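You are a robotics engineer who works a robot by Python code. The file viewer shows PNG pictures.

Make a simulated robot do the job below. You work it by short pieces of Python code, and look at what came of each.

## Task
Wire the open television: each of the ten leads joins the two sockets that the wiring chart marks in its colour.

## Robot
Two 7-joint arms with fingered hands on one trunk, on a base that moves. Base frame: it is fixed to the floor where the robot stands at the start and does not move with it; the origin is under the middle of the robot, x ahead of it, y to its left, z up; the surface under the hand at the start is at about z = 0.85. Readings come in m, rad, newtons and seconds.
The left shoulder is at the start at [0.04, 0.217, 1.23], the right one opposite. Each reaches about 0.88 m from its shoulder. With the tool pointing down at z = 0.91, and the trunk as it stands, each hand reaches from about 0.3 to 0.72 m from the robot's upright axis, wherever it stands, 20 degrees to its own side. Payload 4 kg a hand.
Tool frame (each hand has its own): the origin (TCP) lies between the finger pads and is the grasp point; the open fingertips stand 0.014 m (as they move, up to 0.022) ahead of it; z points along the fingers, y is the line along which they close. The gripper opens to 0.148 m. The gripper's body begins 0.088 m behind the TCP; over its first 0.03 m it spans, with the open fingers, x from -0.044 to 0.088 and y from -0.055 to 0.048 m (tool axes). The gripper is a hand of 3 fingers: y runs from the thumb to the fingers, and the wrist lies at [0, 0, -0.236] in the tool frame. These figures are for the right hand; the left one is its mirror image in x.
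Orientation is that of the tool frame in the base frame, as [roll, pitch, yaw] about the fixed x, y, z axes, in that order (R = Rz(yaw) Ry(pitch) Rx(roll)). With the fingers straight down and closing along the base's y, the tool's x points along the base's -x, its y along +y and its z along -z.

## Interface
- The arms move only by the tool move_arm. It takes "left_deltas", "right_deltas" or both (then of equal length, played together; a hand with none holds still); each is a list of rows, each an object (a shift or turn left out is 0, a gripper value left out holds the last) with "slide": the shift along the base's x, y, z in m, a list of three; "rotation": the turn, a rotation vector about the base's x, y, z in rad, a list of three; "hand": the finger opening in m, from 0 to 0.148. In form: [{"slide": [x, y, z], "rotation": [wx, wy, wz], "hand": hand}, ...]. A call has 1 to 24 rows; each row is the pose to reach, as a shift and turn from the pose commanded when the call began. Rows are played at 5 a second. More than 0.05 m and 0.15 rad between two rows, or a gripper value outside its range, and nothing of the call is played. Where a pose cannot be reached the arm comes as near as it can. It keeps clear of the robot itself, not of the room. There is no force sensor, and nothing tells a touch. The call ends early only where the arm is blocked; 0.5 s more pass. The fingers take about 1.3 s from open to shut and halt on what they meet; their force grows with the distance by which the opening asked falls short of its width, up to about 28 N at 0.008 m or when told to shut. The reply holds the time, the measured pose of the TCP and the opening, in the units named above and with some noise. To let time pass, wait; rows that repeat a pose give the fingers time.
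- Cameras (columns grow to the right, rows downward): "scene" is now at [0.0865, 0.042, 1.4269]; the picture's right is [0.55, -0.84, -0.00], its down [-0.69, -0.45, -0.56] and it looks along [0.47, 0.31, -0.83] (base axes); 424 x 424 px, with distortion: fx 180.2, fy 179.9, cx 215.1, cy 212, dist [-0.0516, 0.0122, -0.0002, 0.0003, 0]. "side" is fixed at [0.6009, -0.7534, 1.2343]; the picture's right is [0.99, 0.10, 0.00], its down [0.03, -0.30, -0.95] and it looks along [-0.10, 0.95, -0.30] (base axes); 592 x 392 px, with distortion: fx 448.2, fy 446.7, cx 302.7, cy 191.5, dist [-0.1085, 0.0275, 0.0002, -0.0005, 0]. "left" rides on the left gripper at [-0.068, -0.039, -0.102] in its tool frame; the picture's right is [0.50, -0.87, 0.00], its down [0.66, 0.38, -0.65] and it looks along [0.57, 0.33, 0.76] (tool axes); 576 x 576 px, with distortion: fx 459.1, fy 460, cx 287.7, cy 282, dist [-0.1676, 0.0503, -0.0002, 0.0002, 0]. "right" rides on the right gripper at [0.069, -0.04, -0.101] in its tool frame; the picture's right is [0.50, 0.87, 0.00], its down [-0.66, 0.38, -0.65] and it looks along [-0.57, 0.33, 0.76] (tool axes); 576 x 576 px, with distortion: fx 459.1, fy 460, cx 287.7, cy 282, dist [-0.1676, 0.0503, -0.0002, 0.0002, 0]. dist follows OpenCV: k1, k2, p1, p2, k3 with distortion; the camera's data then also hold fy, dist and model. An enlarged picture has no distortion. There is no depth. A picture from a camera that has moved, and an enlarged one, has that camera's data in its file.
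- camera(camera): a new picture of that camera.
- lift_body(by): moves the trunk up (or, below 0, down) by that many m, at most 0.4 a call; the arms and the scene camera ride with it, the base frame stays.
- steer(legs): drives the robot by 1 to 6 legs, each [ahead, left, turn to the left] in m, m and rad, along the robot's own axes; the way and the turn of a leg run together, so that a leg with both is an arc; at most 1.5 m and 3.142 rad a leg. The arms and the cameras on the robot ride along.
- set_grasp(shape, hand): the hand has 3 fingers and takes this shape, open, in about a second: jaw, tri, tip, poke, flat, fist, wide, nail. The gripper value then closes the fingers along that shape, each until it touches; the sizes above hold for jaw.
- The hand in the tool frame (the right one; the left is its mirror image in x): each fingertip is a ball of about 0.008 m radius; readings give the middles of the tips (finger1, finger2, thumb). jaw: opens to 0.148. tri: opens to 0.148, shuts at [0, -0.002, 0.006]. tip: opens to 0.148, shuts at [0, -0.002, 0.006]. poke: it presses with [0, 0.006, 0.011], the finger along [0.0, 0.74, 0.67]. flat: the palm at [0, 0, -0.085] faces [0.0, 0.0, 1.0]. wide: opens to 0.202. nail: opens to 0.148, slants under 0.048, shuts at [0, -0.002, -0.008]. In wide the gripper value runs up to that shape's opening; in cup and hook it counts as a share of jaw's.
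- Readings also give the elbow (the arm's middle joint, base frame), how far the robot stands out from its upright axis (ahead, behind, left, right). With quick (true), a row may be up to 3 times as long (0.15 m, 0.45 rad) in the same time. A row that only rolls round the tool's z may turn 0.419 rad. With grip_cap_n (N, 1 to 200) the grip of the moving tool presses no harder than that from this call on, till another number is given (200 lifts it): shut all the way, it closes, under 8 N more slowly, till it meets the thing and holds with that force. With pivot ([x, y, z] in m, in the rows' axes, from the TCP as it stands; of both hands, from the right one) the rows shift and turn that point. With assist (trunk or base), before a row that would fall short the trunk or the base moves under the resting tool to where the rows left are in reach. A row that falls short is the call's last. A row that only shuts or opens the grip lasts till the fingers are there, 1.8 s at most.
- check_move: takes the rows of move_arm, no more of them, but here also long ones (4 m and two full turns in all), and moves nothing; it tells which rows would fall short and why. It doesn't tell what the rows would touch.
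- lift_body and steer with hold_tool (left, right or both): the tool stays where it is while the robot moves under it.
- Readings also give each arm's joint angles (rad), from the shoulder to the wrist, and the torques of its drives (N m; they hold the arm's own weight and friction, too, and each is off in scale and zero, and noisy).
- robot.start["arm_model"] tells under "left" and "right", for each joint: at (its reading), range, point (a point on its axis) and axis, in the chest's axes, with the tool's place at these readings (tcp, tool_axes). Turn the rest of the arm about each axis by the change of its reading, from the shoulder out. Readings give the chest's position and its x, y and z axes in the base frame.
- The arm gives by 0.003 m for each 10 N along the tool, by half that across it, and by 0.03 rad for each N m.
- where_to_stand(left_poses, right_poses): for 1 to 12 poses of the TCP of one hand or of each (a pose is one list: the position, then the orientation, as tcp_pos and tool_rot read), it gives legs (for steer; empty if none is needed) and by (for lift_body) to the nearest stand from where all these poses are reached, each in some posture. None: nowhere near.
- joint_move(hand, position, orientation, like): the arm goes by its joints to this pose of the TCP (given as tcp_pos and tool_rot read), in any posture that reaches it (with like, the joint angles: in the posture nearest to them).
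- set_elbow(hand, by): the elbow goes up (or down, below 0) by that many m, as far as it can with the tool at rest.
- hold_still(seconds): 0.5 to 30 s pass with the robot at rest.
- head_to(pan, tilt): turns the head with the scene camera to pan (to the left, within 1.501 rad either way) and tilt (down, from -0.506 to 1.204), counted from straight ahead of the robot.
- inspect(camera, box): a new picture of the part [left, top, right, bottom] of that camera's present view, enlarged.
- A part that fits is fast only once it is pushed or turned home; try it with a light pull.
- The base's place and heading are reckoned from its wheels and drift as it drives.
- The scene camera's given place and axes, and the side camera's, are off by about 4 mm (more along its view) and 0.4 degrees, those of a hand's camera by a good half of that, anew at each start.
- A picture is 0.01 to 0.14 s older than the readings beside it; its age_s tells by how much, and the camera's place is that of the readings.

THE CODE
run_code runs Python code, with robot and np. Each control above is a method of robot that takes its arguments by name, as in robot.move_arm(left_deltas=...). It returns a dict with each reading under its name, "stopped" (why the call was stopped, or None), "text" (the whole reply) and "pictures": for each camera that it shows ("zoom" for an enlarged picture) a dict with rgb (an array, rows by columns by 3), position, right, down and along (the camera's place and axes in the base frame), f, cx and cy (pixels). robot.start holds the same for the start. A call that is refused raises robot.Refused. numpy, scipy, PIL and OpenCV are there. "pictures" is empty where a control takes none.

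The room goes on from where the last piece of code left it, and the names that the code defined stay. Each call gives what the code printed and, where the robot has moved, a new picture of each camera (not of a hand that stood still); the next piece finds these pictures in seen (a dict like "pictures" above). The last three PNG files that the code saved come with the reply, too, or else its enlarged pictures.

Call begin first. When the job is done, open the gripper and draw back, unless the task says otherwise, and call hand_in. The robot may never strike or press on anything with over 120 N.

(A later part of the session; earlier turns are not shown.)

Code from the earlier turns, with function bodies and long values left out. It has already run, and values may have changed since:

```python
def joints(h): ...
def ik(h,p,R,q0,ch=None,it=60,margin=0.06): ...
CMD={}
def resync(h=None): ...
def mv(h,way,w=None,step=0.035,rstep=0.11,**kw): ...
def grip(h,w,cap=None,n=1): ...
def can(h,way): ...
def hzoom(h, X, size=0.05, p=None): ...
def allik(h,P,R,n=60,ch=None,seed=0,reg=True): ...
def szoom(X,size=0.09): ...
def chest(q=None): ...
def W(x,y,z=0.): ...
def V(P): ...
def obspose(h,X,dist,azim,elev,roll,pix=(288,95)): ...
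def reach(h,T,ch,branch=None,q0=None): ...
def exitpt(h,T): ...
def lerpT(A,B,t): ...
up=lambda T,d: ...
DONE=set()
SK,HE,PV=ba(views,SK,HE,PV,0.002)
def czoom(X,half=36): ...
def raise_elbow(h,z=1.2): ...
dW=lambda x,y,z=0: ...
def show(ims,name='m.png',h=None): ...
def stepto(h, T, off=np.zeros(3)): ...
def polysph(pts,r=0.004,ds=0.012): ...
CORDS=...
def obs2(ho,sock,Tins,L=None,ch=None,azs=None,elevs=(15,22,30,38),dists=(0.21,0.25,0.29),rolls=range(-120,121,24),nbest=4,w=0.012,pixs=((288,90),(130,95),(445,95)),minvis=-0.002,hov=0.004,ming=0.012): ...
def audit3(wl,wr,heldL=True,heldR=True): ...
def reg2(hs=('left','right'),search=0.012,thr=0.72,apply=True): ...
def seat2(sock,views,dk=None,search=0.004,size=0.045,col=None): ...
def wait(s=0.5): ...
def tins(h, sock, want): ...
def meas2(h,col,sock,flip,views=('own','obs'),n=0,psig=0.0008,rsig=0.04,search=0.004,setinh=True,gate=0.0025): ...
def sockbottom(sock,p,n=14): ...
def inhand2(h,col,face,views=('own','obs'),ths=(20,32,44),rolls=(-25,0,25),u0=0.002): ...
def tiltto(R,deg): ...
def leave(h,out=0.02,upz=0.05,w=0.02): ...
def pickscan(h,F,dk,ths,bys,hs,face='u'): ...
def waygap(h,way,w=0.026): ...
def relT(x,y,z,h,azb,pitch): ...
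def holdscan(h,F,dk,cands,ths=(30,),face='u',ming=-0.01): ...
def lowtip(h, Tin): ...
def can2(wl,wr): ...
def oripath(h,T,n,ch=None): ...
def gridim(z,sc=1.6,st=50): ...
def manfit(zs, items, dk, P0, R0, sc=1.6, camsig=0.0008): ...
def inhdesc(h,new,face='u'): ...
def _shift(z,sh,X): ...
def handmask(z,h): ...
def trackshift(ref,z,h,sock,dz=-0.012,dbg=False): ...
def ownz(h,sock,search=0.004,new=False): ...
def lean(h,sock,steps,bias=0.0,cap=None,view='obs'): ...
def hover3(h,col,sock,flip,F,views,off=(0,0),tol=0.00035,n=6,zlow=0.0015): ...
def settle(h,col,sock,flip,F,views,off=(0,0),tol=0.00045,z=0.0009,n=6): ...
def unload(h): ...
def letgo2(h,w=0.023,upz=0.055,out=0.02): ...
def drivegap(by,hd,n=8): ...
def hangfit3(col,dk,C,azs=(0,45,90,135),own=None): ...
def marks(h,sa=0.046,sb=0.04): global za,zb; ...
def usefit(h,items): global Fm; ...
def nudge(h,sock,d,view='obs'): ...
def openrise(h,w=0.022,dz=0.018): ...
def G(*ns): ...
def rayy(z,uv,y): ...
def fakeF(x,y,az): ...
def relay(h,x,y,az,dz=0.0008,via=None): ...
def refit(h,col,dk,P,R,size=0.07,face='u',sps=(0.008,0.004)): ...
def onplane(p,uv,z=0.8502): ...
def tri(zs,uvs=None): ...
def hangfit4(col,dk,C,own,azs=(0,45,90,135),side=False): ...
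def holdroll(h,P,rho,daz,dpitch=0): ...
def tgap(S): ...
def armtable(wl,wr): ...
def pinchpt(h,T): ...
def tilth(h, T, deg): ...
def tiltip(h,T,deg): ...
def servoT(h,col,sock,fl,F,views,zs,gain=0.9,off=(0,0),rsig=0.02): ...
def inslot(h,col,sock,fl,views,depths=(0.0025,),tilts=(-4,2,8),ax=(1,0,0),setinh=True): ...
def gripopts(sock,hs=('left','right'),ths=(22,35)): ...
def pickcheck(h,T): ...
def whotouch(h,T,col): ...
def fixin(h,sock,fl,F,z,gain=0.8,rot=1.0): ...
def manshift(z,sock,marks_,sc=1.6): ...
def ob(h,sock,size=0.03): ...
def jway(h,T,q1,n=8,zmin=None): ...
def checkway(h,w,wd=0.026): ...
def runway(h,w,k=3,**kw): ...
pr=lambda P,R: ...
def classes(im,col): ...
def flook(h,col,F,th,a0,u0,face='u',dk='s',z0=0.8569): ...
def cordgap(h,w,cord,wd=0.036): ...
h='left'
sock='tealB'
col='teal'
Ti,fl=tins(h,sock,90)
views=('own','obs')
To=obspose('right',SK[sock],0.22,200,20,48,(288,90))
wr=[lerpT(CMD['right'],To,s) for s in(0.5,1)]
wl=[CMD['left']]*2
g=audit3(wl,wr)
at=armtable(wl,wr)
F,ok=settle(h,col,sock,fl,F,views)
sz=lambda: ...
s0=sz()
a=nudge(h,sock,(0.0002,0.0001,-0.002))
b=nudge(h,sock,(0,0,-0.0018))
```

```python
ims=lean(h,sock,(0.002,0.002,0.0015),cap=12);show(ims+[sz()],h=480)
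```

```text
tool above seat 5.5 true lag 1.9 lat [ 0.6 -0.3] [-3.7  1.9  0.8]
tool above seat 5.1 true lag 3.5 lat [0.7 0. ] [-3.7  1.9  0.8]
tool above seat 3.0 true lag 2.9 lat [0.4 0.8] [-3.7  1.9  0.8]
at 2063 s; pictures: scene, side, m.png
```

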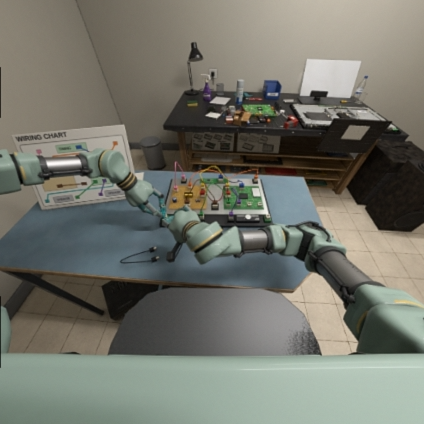

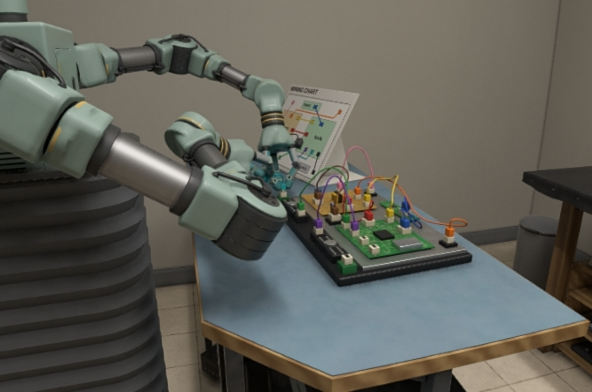

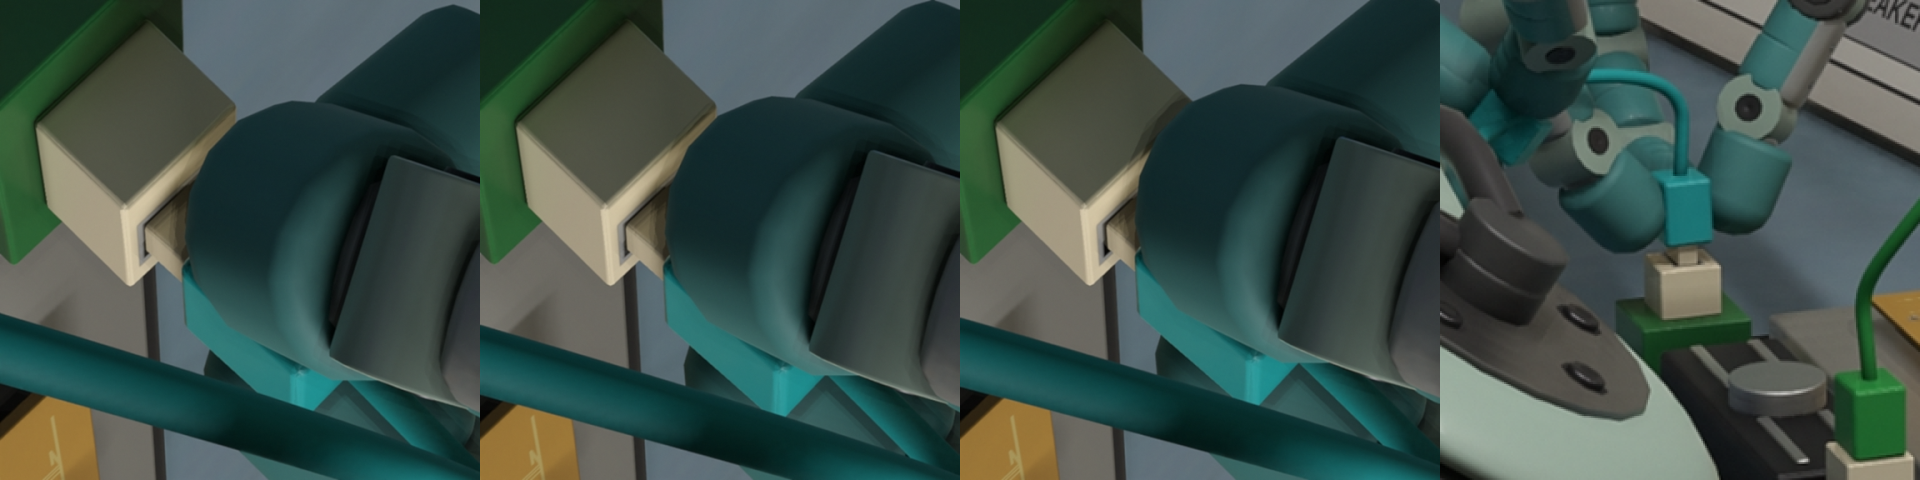

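```python
ims=lean(h,sock,(0.002,0.002,0.002));show(ims+[sz()],h=480)
```

```text
tool above seat 3.3 true lag 5.2 lat [0.8 1.5] [-3.4  2.3  1.5]
tool above seat -0.5 true lag 3.4 lat [0.9 1.3] [-3.7  1.4  1.5]
tool above seat -1.7 true lag 4.2 lat [0.1 0.4] [-3.2  1.7  0.7]
at 2067 s; pictures: scene, left, side, m.png
```

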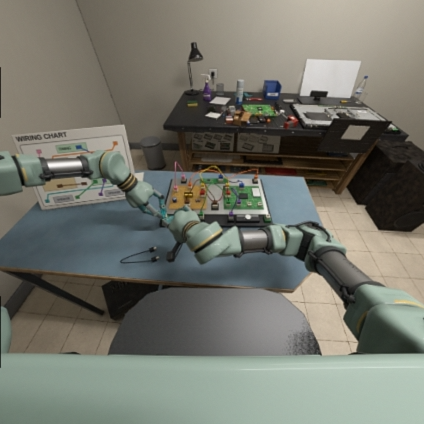

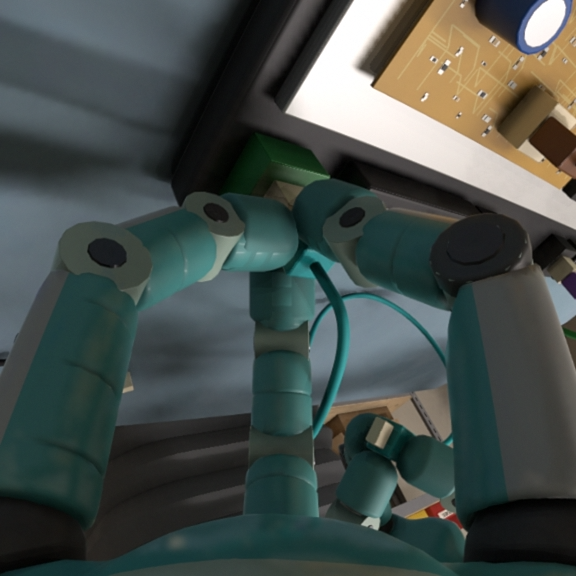

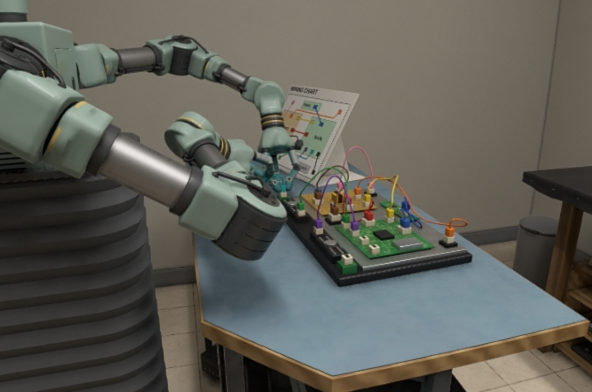

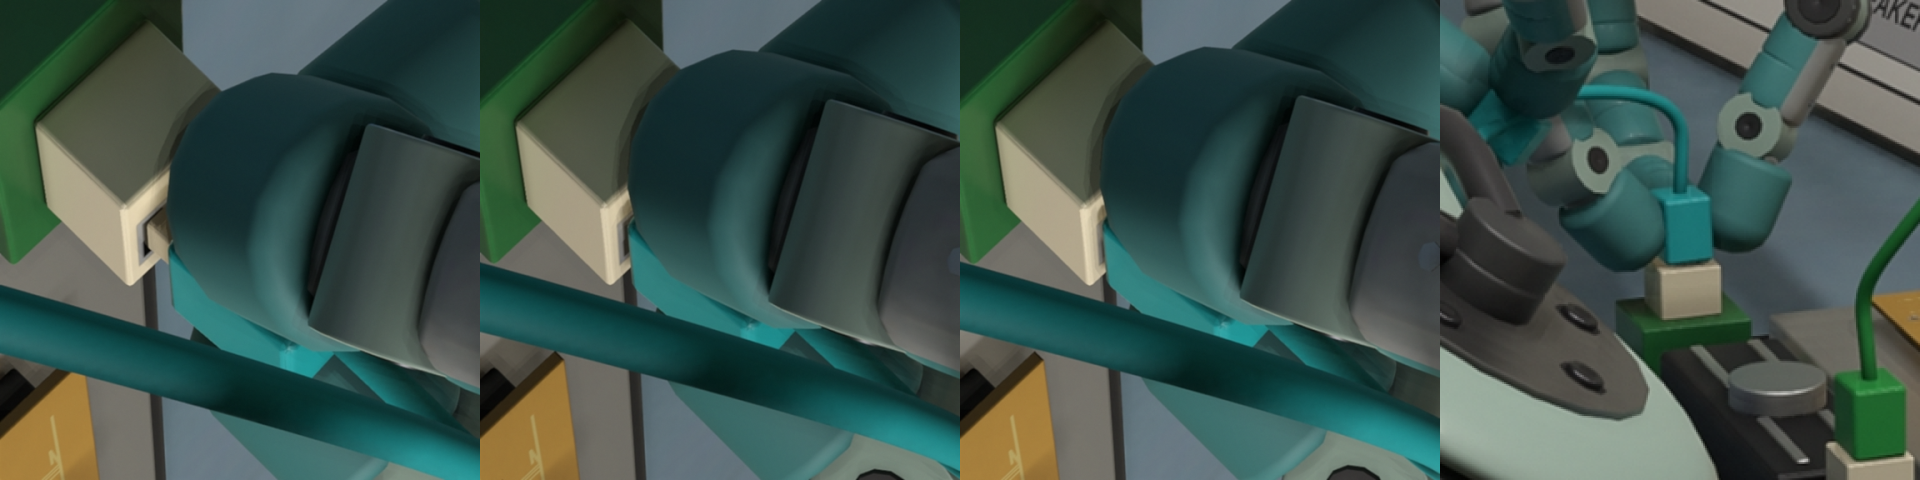

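```python
ims=lean(h,sock,(0.0015,));openrise(h,dz=0.022);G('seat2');show(ims+[hzoom('right',SK[sock]+[0,0,0.006],0.04)['rgb'],sz()],h=560)
```

```text
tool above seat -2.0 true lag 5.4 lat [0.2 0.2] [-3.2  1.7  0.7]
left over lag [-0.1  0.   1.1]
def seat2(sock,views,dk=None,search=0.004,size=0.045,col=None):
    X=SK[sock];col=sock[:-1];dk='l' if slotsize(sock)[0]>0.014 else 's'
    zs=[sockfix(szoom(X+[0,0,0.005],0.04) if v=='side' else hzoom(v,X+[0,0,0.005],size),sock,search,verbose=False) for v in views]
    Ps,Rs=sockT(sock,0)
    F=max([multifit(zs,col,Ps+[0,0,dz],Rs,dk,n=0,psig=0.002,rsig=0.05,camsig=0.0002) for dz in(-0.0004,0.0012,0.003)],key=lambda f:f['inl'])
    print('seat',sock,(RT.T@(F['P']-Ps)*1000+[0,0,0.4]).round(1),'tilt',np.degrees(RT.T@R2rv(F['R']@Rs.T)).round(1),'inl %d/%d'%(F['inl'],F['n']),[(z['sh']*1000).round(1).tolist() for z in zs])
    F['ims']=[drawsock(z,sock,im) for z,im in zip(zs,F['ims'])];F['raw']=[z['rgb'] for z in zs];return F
at 2074 s; pictures: scene, left, side, m.png
```

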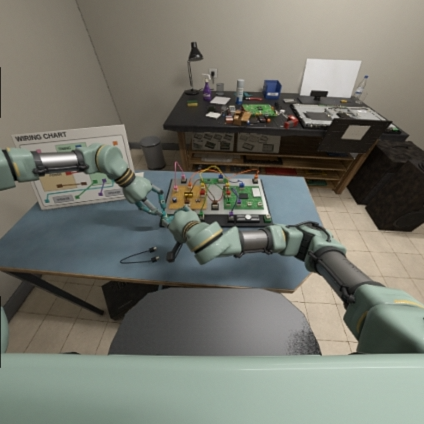

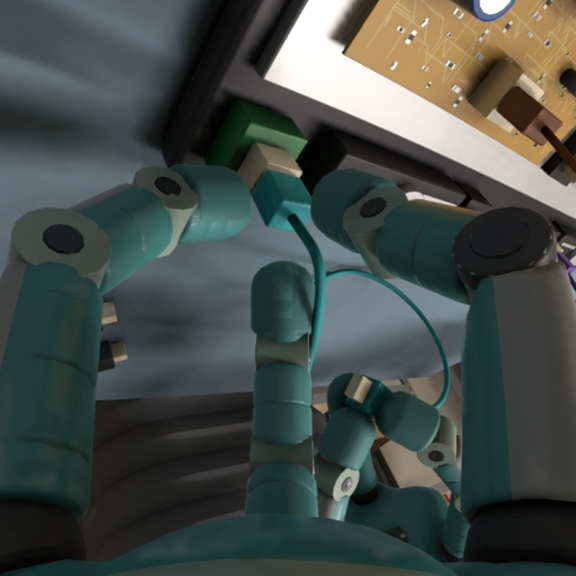

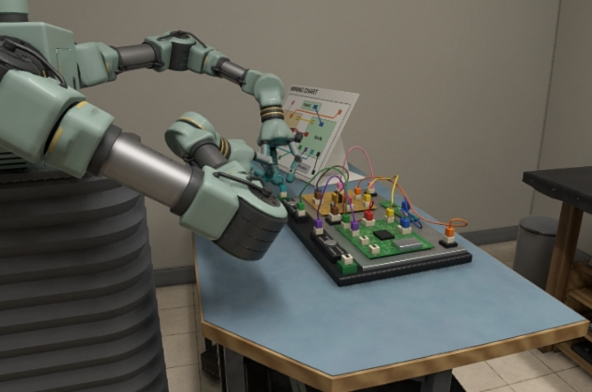

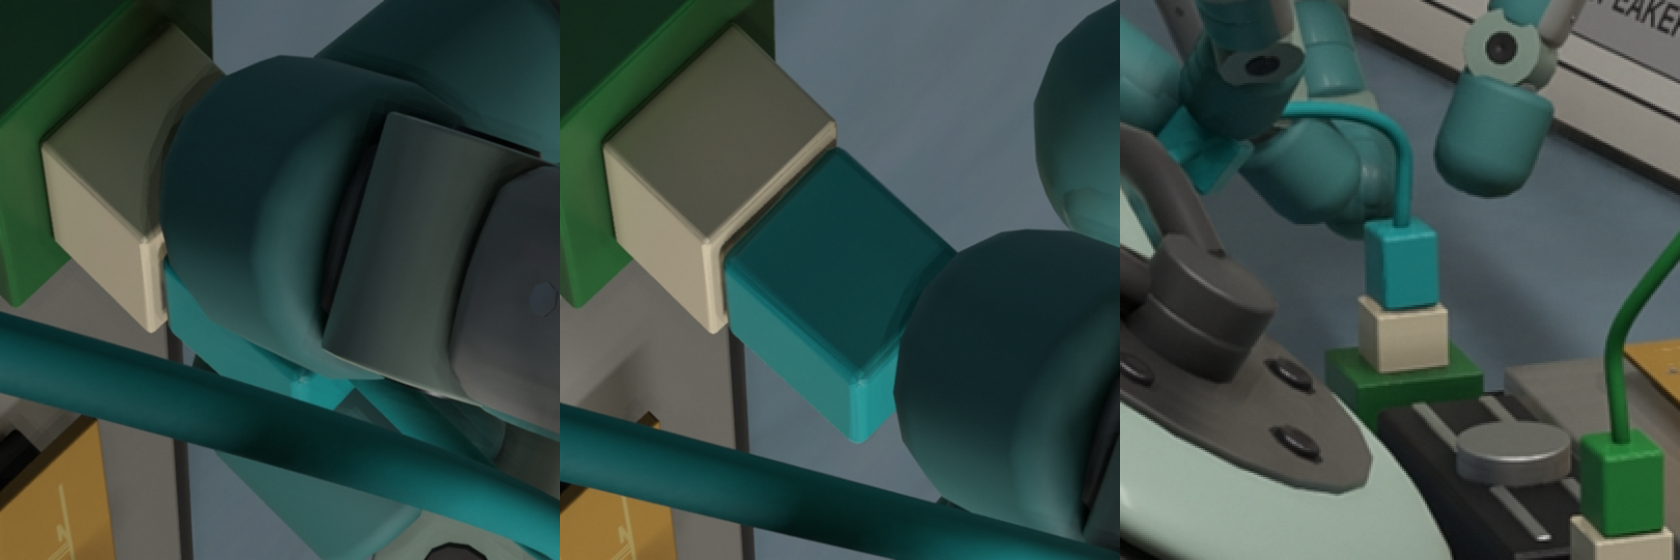

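```python
S=seat2('tealB',('left','right'));show(S['ims'],h=600)
```

```text
seat tealB [0.2 0.5 0.2] tilt [-0.3 -1.6  0.1] inl 102/133 [[0.6, -1.5], [-2.1, 0.5]]
at 2074 s; pictures: m.png
```

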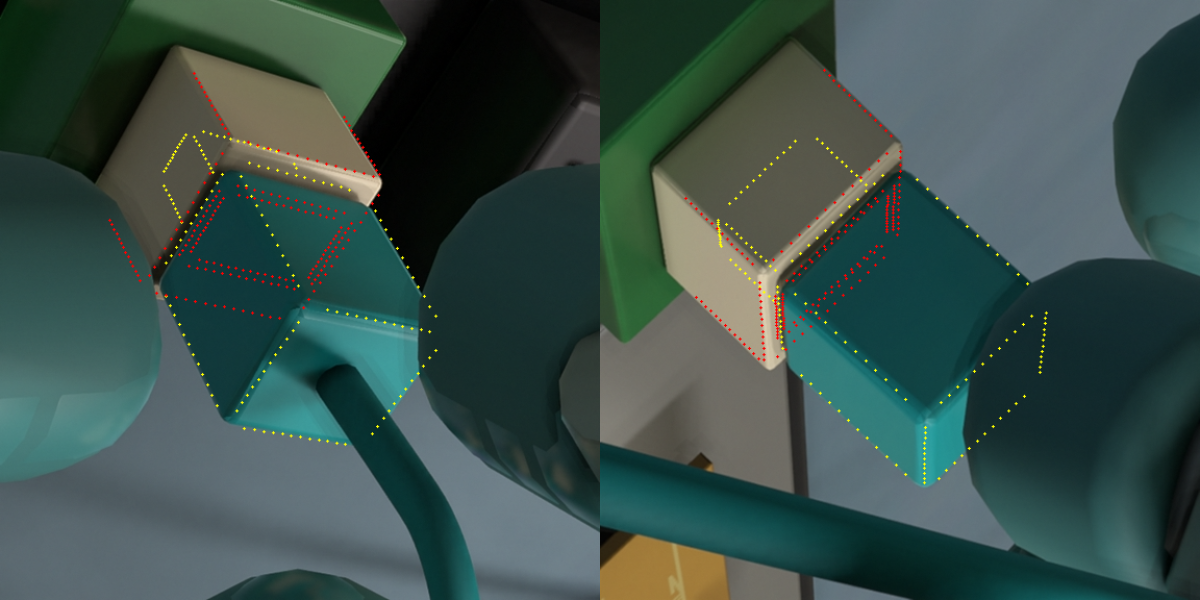

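```python
DONE.add('tealB');resync('left');P0,R0=CMD['left']
mv('left',[(P0+dW(0.004,0.008,0.02),R0),(P0+dW(0.004,0.03,0.05),R0),(P0+dW(-0.02,0.05,0.14),R0)],step=0.015,verbose=False);wait(0.3)
Ti,fl=tins('right','tealA',270)
XB=SK['tealB'];XA=SK['tealA']
CORDS['teal']=polysph([XB+[0,0,0.02],XB+[0,0,0.045],W(0.515,0.04,0.945),W(0.51,-0.05,0.935),W(0.53,-0.13,0.96),W(0.57,-0.2,0.965),XA+[0,0,0.05]]) if True else None
O=obs2('left','tealA',Ti,azs=(128,140,152,164,176),elevs=(18,24),dists=(0.21,0.25,0.29),rolls=range(-120,121,24),nbest=8)
print(joints('left'),joints('right'),reach('right',Ti,chest()))
```

```text
right tealA flip 0 z [-0.04  0.52 -0.85] cords {} plugs 0.027
739 candidates
sc -0.15 az 140 el 24 D 0.21 roll 24 vis 10.9 gap 0.036 cord 0.015 need 0.000 (445, 95) [ 0.496 -0.227  0.951] [ 1.7  0.2 -1.9  1.9 -2.6  1.   2.6]
sc -0.11 az 128 el 24 D 0.21 roll 0 vis 12.0 gap 0.033 cord 0.006 need 0.000 (288, 90) [ 0.552 -0.187  0.973] [ 1.3  0.4 -1.4  1.8 -2.6  1.1  2.4]
sc 0.09 az 152 el 24 D 0.21 roll 24 vis 9.7 gap 0.030 cord 0.033 need 0.000 (445, 95) [ 0.496 -0.247  0.951] [ 1.6  0.1 -1.9  1.9 -2.7  1.2  2.7]
sc 0.15 az 128 el 18 D 0.21 roll 0 vis 13.0 gap 0.039 cord 0.006 need 0.000 (288, 90) [ 0.548 -0.18   0.966] [ 1.2  0.4 -1.3  1.9 -2.7  1.1  2.4]
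[ 2.072  0.892 -2.094  1.592 -1.283  1.426 -0.431] [ 0.99   0.175 -1.415  2.152  0.695 -1.773  1.567] (np.float64(0.3840369067091203), array([ 1.1268,  0.4879, -0.924 ,  1.119 ,  2.1279, -1.865 , -2.6179]))
at 2077 s; pictures: scene, left, side
```

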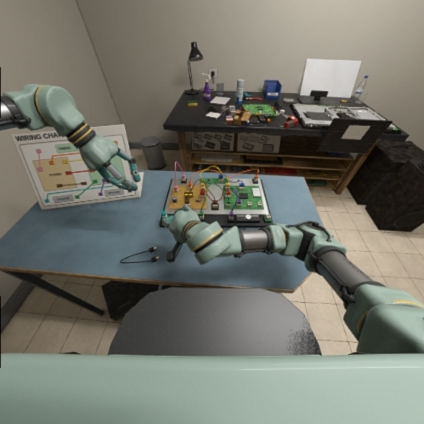

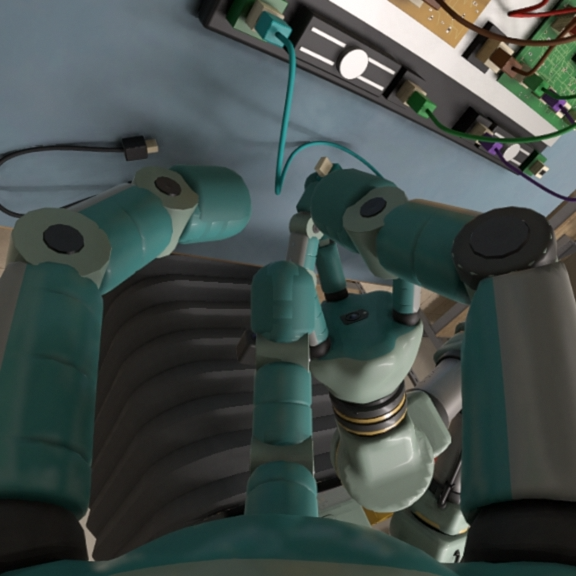

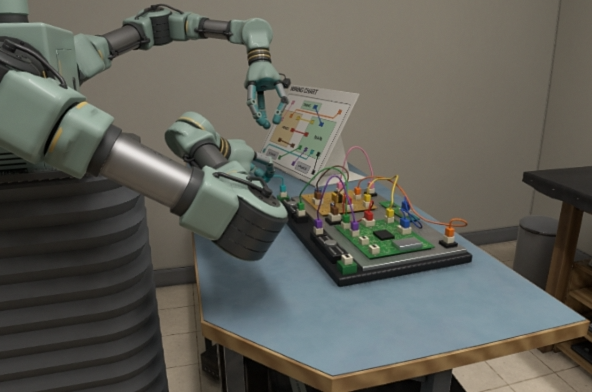

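```python
h='right';teal_=CORDS.pop('teal')
T1=(W(0.50,-0.06,1.10),CMD[h][1]);w0=[(CMD[h][0]+[0,0,0.05],CMD[h][1]),T1];print(can(h,w0));checkway(h,w0,0.012)
T2=(W(0.50,-0.13,1.09),Ti[1])
for s in allik(h,*T2)[:6] if False else []:print(s)
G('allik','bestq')
qs=np.array([1.6,0.55,-1.5,1.5,1.9,-1.5,-2.2]);q2,ok=ik(h,*T2,qs,it=60);print(ok,q2);q3,ok=ik(h,*Ti,q2,it=60);print(ok,q3)
```

```text
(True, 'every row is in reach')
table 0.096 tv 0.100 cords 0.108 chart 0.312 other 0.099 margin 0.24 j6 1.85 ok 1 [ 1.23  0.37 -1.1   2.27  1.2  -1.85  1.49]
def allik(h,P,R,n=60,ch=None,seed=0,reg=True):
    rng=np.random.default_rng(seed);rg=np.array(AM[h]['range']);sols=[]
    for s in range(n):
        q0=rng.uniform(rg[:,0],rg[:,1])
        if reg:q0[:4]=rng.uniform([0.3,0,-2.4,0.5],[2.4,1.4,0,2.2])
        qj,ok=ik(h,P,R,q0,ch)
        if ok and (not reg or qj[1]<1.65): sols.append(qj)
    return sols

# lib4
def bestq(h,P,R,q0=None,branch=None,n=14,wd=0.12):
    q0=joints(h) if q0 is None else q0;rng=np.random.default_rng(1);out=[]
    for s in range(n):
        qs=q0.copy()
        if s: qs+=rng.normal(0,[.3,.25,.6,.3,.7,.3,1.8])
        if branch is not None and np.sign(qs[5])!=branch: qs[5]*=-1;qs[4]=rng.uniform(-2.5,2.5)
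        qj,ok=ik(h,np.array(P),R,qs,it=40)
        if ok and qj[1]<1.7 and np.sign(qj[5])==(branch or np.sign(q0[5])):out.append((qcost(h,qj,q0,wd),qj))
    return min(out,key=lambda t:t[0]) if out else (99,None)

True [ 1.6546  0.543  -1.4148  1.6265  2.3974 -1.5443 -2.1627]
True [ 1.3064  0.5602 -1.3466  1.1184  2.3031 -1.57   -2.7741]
at 2077 s; pictures: scene, side
```

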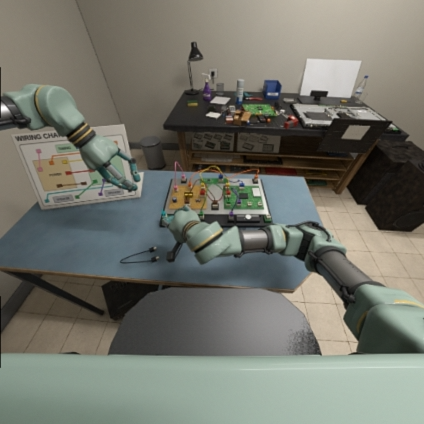

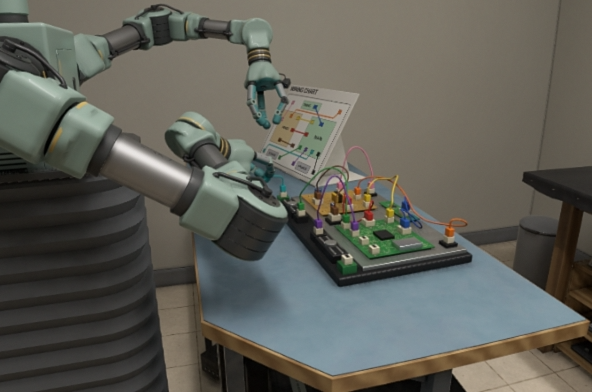

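```python
mv(h,w0,step=0.02,verbose=False);wait(0.3)
w=jway(h,T2,q2,n=10);g=checkway(h,w,0.012)
print([round(float(np.linalg.norm(exitpt(h,t)-XB)),2) for t in w])
if g[:5].min()>0.03 and g[5]>0.15:print(runway(h,w,k=3,step=0.025));wait(0.5)
print(joints(h));show([szoom(W(0.5,-0.05,1.0),0.35)['rgb'],czoom(W(0.5,-0.05,1.0),90)['rgb']],h=600)
```

```text
table 0.201 tv 0.173 cords 0.089 chart 0.391 other 0.175 margin 0.29 j6 1.77 ok 1 [ 1.32  0.4  -0.85  1.63  2.35 -2.12 -1.79]
[0.29, 0.3, 0.3, 0.3, 0.3, 0.29, 0.29, 0.29, 0.3, 0.31]
True
[ 1.306  0.396 -0.815  1.656  2.368 -2.161 -1.749]
at 2090 s; pictures: scene, right, side, m.png
```

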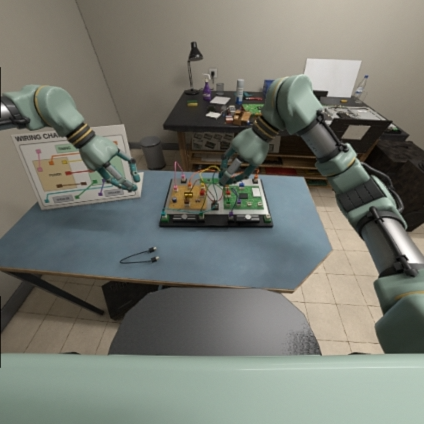

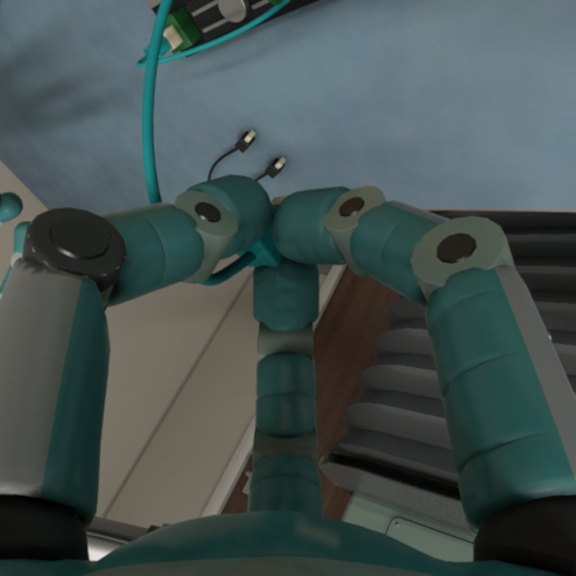

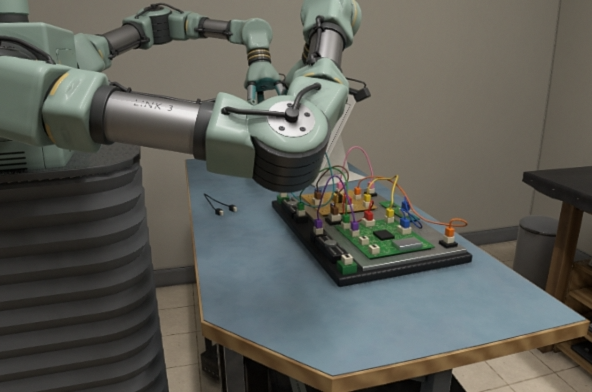

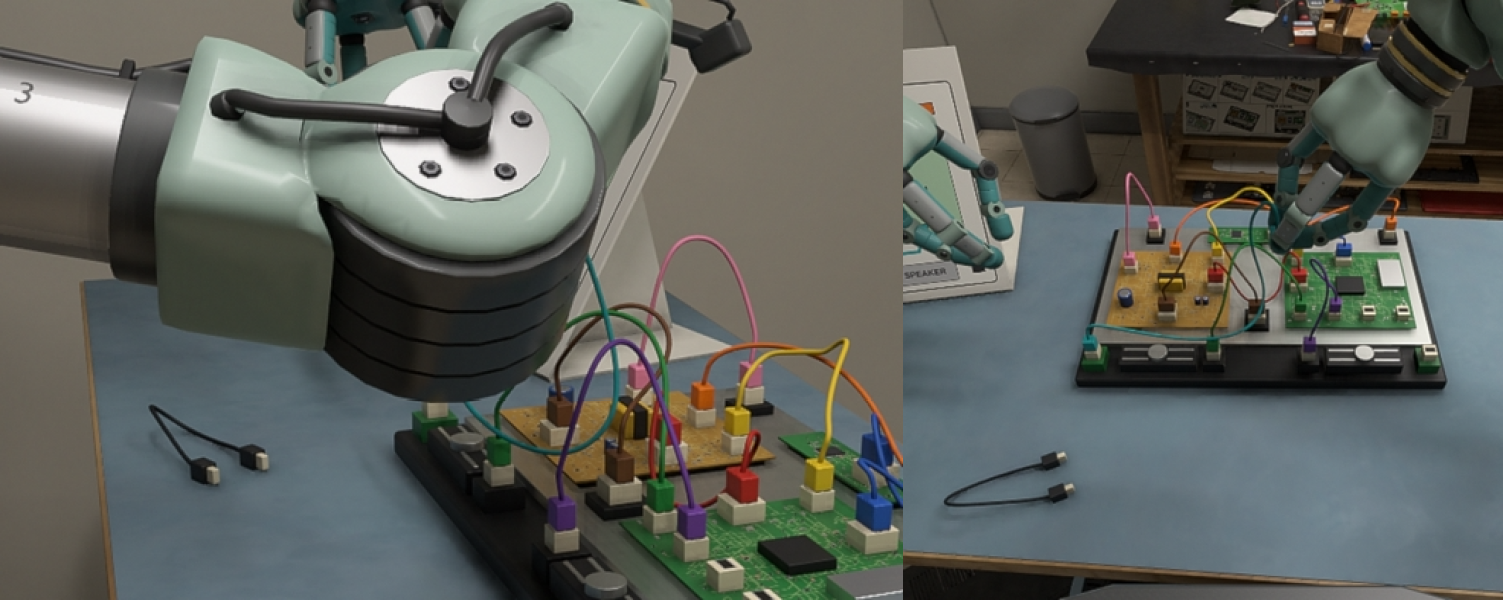

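```python
raise_elbow('right',1.23);resync(h)
Ta=up(Ti,0.15);print(V(Ta[0]))
w=[(W(0.52,-0.19,1.085),Ti[1]),(W(0.555,-0.235,1.07),Ti[1]),Ta];g=checkway(h,w,0.012);ok,t=can(h,w);print(ok)
if ok and g[:5].min()>0.02:mv(h,w,step=0.012);wait(0.8)
print(joints(h));show([szoom(W(0.55,-0.1,0.98),0.25)['rgb'],czoom(W(0.55,-0.08,0.96),60)['rgb']],h=600)
```

```text
right elbow [ 0.361  -0.4845  1.2302] [ 1.61  0.55 -1.36  1.66  2.37 -1.58 -2.12]
[ 0.5923 -0.2473  1.0591]
table 0.257 tv 0.143 cords 0.076 chart 0.475 other 0.307 margin 0.36 j6 1.66 ok 1 [ 1.54  0.58 -1.32  1.17  2.5  -1.81 -2.53]
True
right at [0.6422 0.024  1.06  ] err mm [0.7 1.5 0.9] deg [-0.   0.3  0. ] w 0.0118
[ 1.531  0.583 -1.29   1.189  2.492 -1.833 -2.498]
at 2096 s; pictures: scene, right, side, m.png
```

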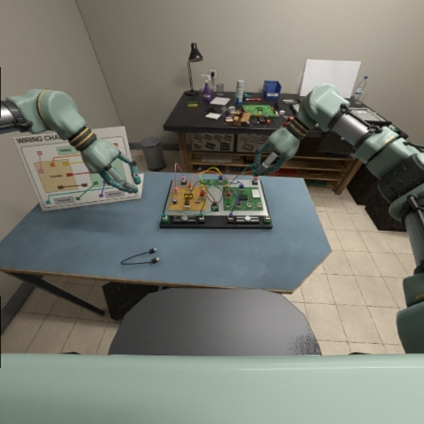

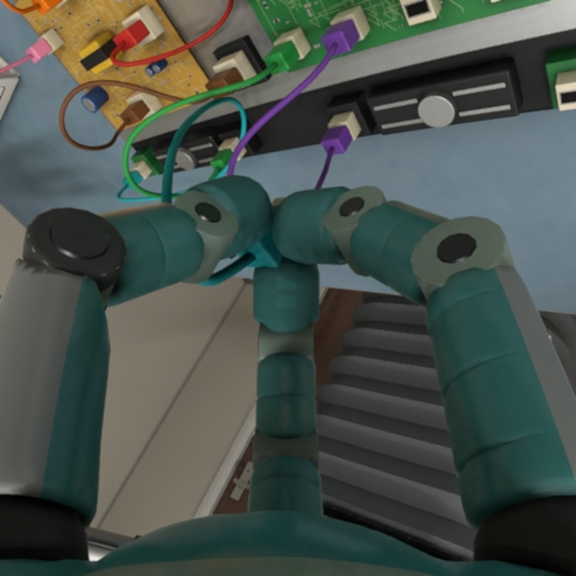

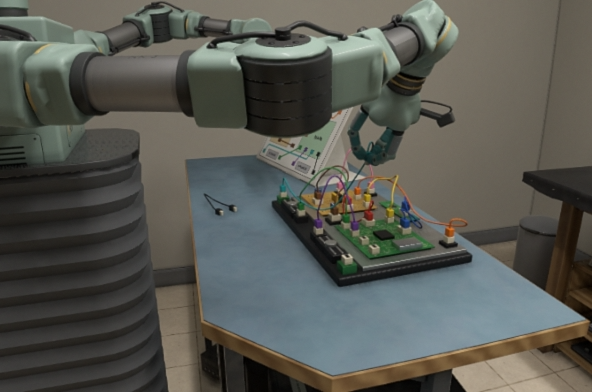

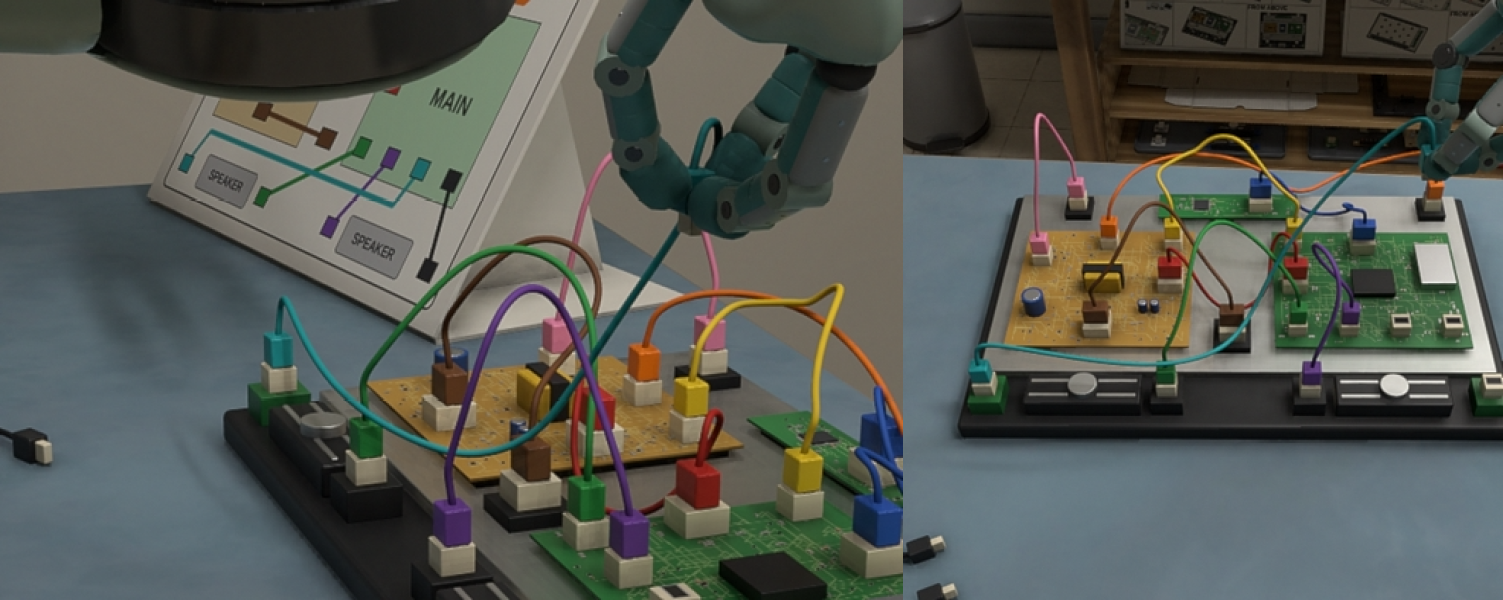

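```python
w=[up(Ti,0.09),up(Ti,0.04)];g=checkway(h,w,0.012);ok,t=can(h,w);print(ok)
if ok and g[:2].min()>0.02:mv(h,w,step=0.01);wait(0.8)
print(joints(h));show([szoom(W(0.57,-0.18,0.95),0.17)['rgb'],czoom(W(0.55,-0.12,0.94),45)['rgb']],h=600)
```

```text
table 0.147 tv 0.033 cords 0.039 chart 0.481 other 0.374 margin 0.33 j6 1.67 ok 1 [ 1.32  0.57 -1.26  1.16  2.3  -1.67 -2.67]
True
right at [0.6436 0.0202 0.9481] err mm [ 2.2 -2.3 -1. ] deg [-0.1  0.2  0. ] w 0.0117
[ 1.34   0.585 -1.283  1.189  2.321 -1.66  -2.662]
at 2100 s; pictures: scene, right, side, m.png
```

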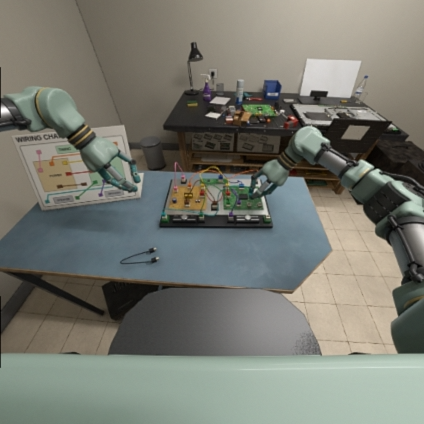

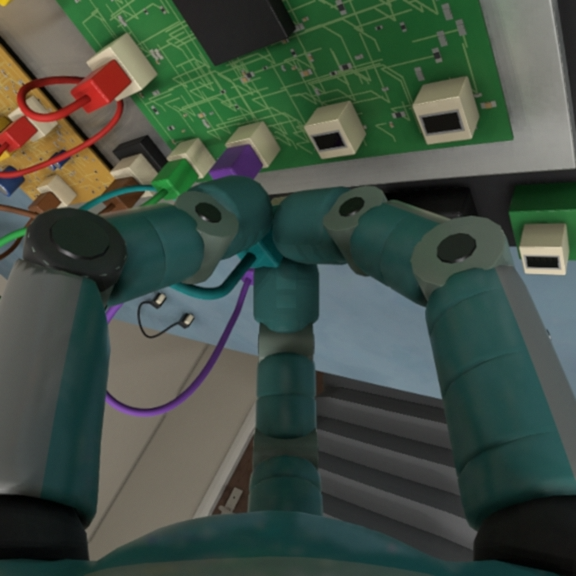

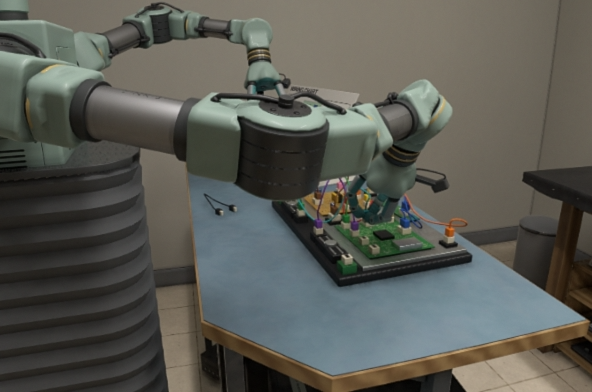

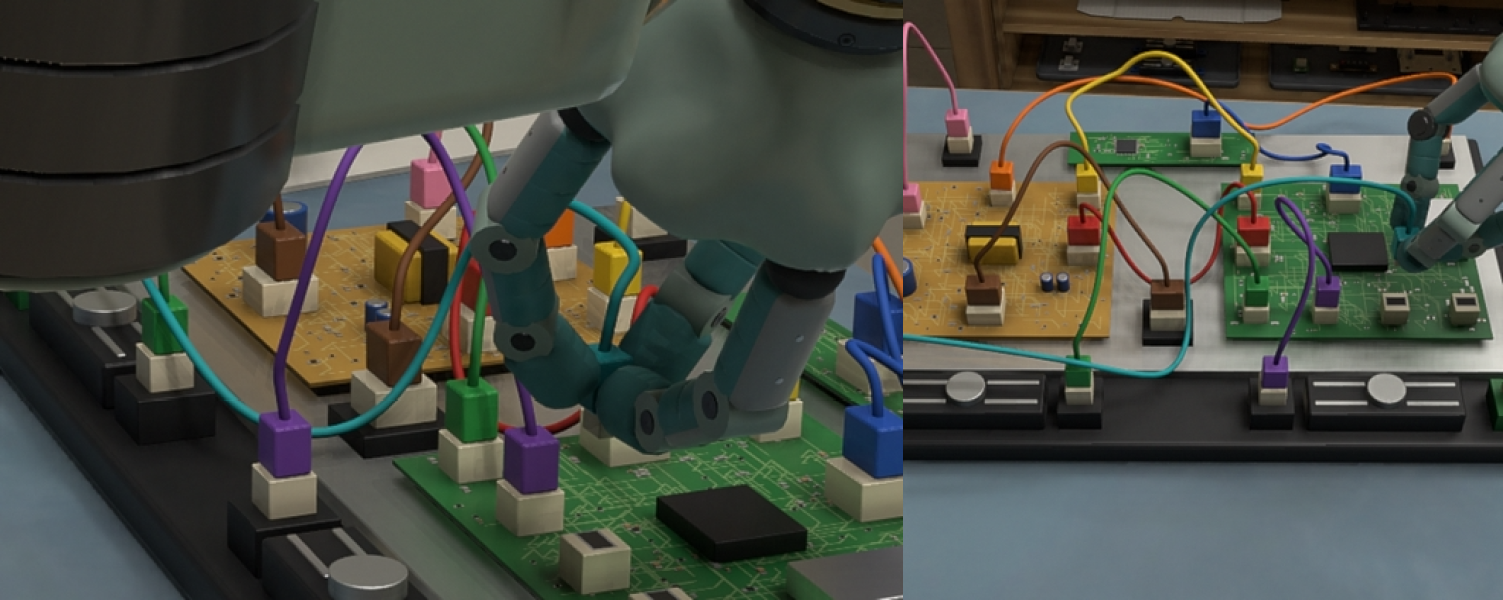

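```python
CORDS['teal']=polysph([XB+[0,0,0.02],XB+[0,0,0.038],W(0.522,0.04,0.93),W(0.52,-0.05,0.915),W(0.53,-0.105,0.90),W(0.57,-0.115,0.95),W(0.59,-0.15,0.985),W(0.595,-0.2,0.985)])
O=obs2('left','tealA',Ti,azs=(134,142,150,158),elevs=(20,24),dists=(0.21,0.24),rolls=range(-48,73,12),nbest=8)
```

```text
484 candidates
sc -0.08 az 142 el 24 D 0.21 roll 24 vis 10.7 gap 0.035 cord 0.018 need 0.000 (445, 95) [ 0.496 -0.23   0.951] [ 1.7  0.2 -1.9  1.9 -2.6  1.   2.6]
sc -0.07 az 134 el 24 D 0.21 roll 36 vis 11.5 gap 0.045 cord 0.012 need 0.000 (445, 95) [ 0.492 -0.215  0.94 ] [ 1.7  0.2 -2.   1.9 -2.6  1.   2.4]
sc 0.03 az 134 el 20 D 0.21 roll 24 vis 12.2 gap 0.042 cord 0.008 need 0.000 (445, 95) [ 0.495 -0.215  0.945] [ 1.6  0.3 -1.9  1.9 -2.7  0.9  2.5]
at 2100 s; pictures: none, as the robot has not moved
```

```python
To=O[0];Tu=(To[0]+dW(-0.02,0.04,0.13),To[1]);qo,ok=ik('left',*Tu,np.array([1.7,0.2,-1.9,1.9,-2.6,1.0,2.6]),it=60);print(ok,qo)
grip('left',0.012,cap=5)
w=jway('left',Tu,qo,n=10);g=checkway('left',w,0.014);w2=[(To[0]+dW(-0.015,0.01,0.05),To[1]),To];g2=checkway('left',w+w2,0.014)
```

```text
True [ 1.9441  0.2952 -1.8232  2.0662 -2.3062  1.0691  2.5165]
table 0.240 tv 0.153 cords 0.090 chart 0.207 other 0.100 margin 0.37 j6 0.93 ok 1 [ 2.04  0.27 -1.94  2.07 -2.27  0.93  2.63]
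table 0.110 tv 0.037 cords 0.017 chart 0.207 other 0.043 margin 0.21 j6 0.92 ok 1 [ 1.75  0.11 -2.05  1.9  -2.62  0.92  2.79]
at 2101 s; pictures: scene, left, side
```

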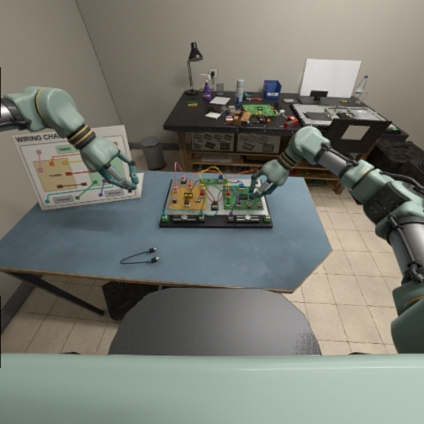

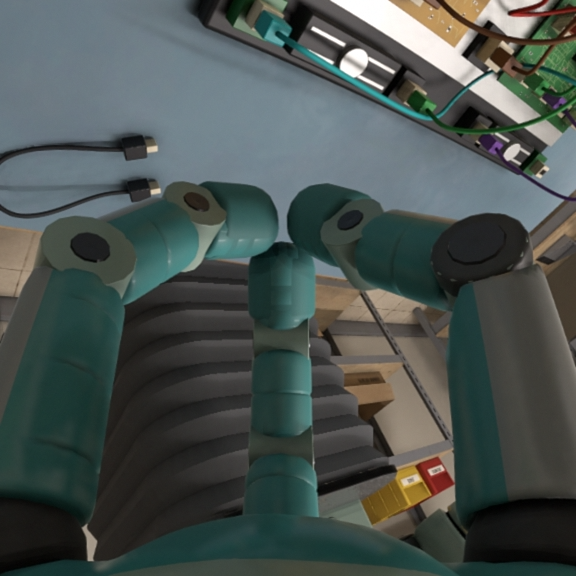

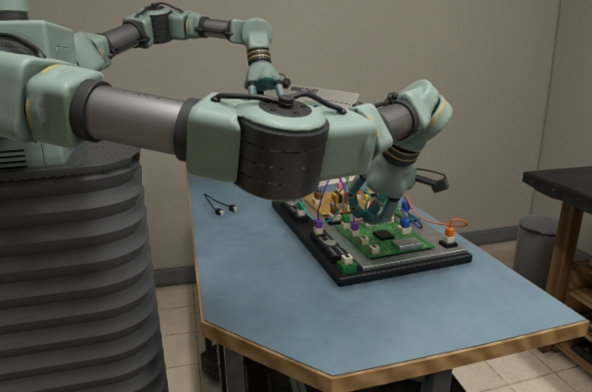

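```python
ok=runway('left',w,k=3)
if ok:ok=runway('left',w2,k=2,step=0.015)
wait(0.6);print(ok,joints('left'));reg2()
h='right';sock='tealA';Fi=inhand2(h,'teal','u',views=('own','obs','side'),ths=(23,31,39),rolls=(-12,0,12));show(Fi['ims'],h=500);print(lowtip(h,Fi['new']))
```

```text
True [ 1.677  0.141 -1.958  1.916 -2.656  1.04   2.676]
reg2 ['l:blackA', 'l:tealA', 'r:blackB', 'r:blackA', 'r:tealA'] shift [1.  1.9] yaw -0.07 res 0.7
[70, 63, 59, 56, 56, 56] vs nominal30: dP(a,u,s) [ 1.7 -1.4  0.7] dR [ 0.7  2.8 -0.5] theta 30
[[ -8.5  16.3  -0.9]
 [-12.9   4.3  11.6]
 [-11.3   4.3 -12.6]]
at 2111 s; pictures: scene, left, side, m.png
```

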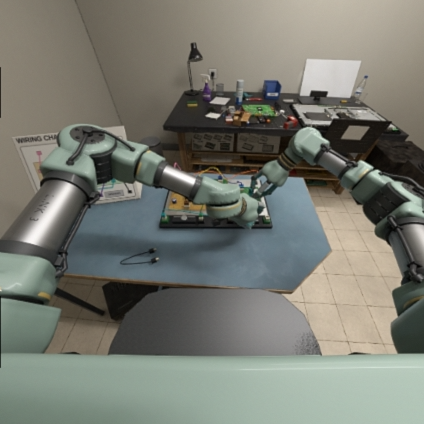

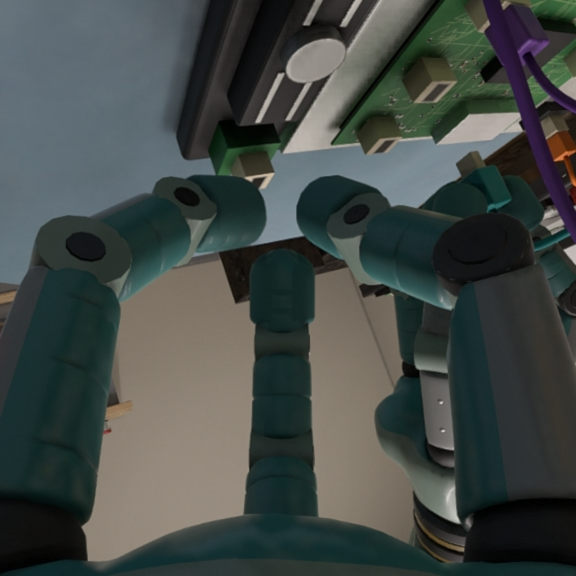

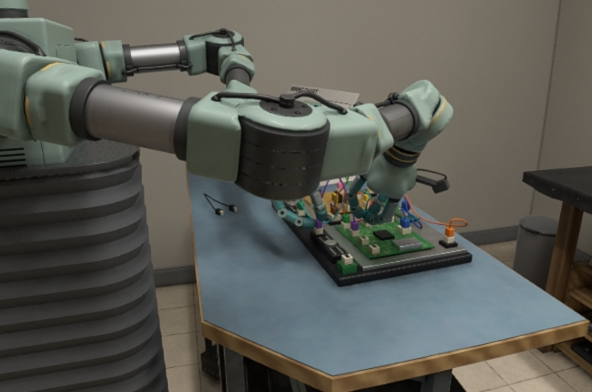

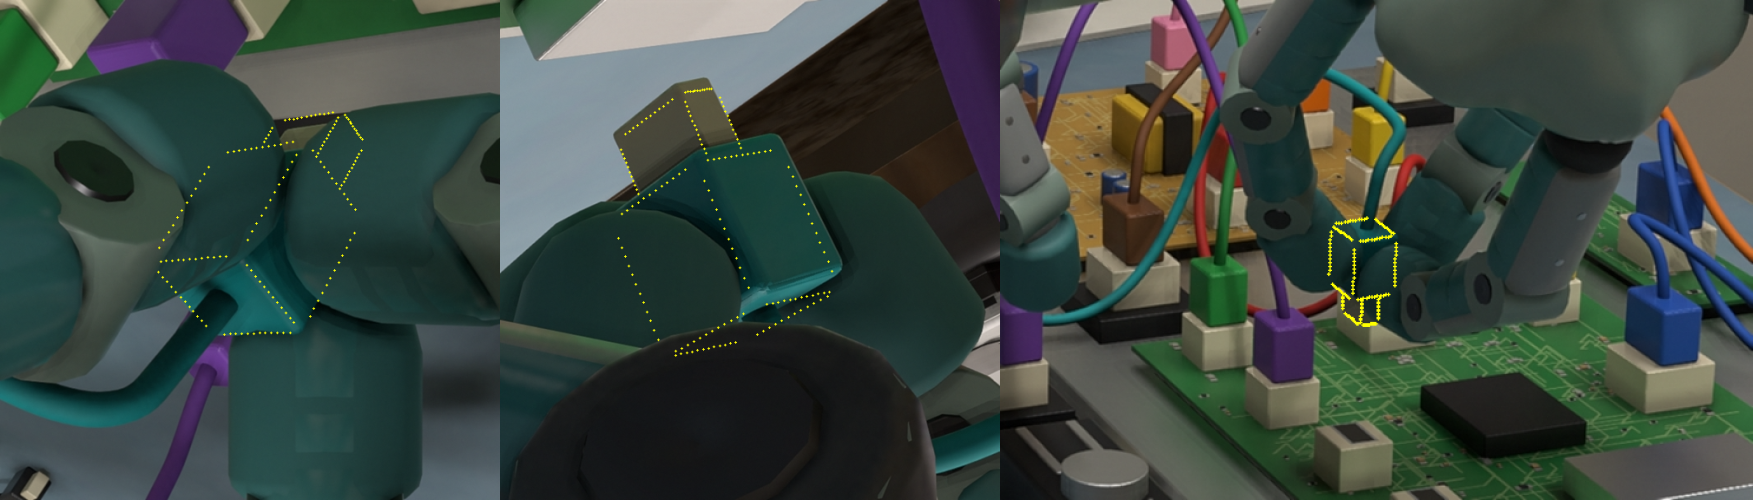

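```python
Ti,fl=tins(h,sock,270);stepto(h,up(Ti,0.018));views=('own','obs','side')
F=meas2(h,col,sock,fl,views,new=True,gate=0.004,psig=0.0015,rsig=0.03);show(F['ims'],h=600)
```

```text
right tealA flip 0 z [-0.04  0.52 -0.85] cords {} plugs 0.027
tip-slot [-1.8  1.6 11.6] rot [ 1.7 -0.1  2.2] inl 49/68 cam [[-0.4, -2.6], [-0.9, 0.5], [0.0, 0.0]] vs hand [-0.2  1.6 -1.1] [1.7 0.3 2.2]
at 2113 s; pictures: scene, right, side, m.png
```

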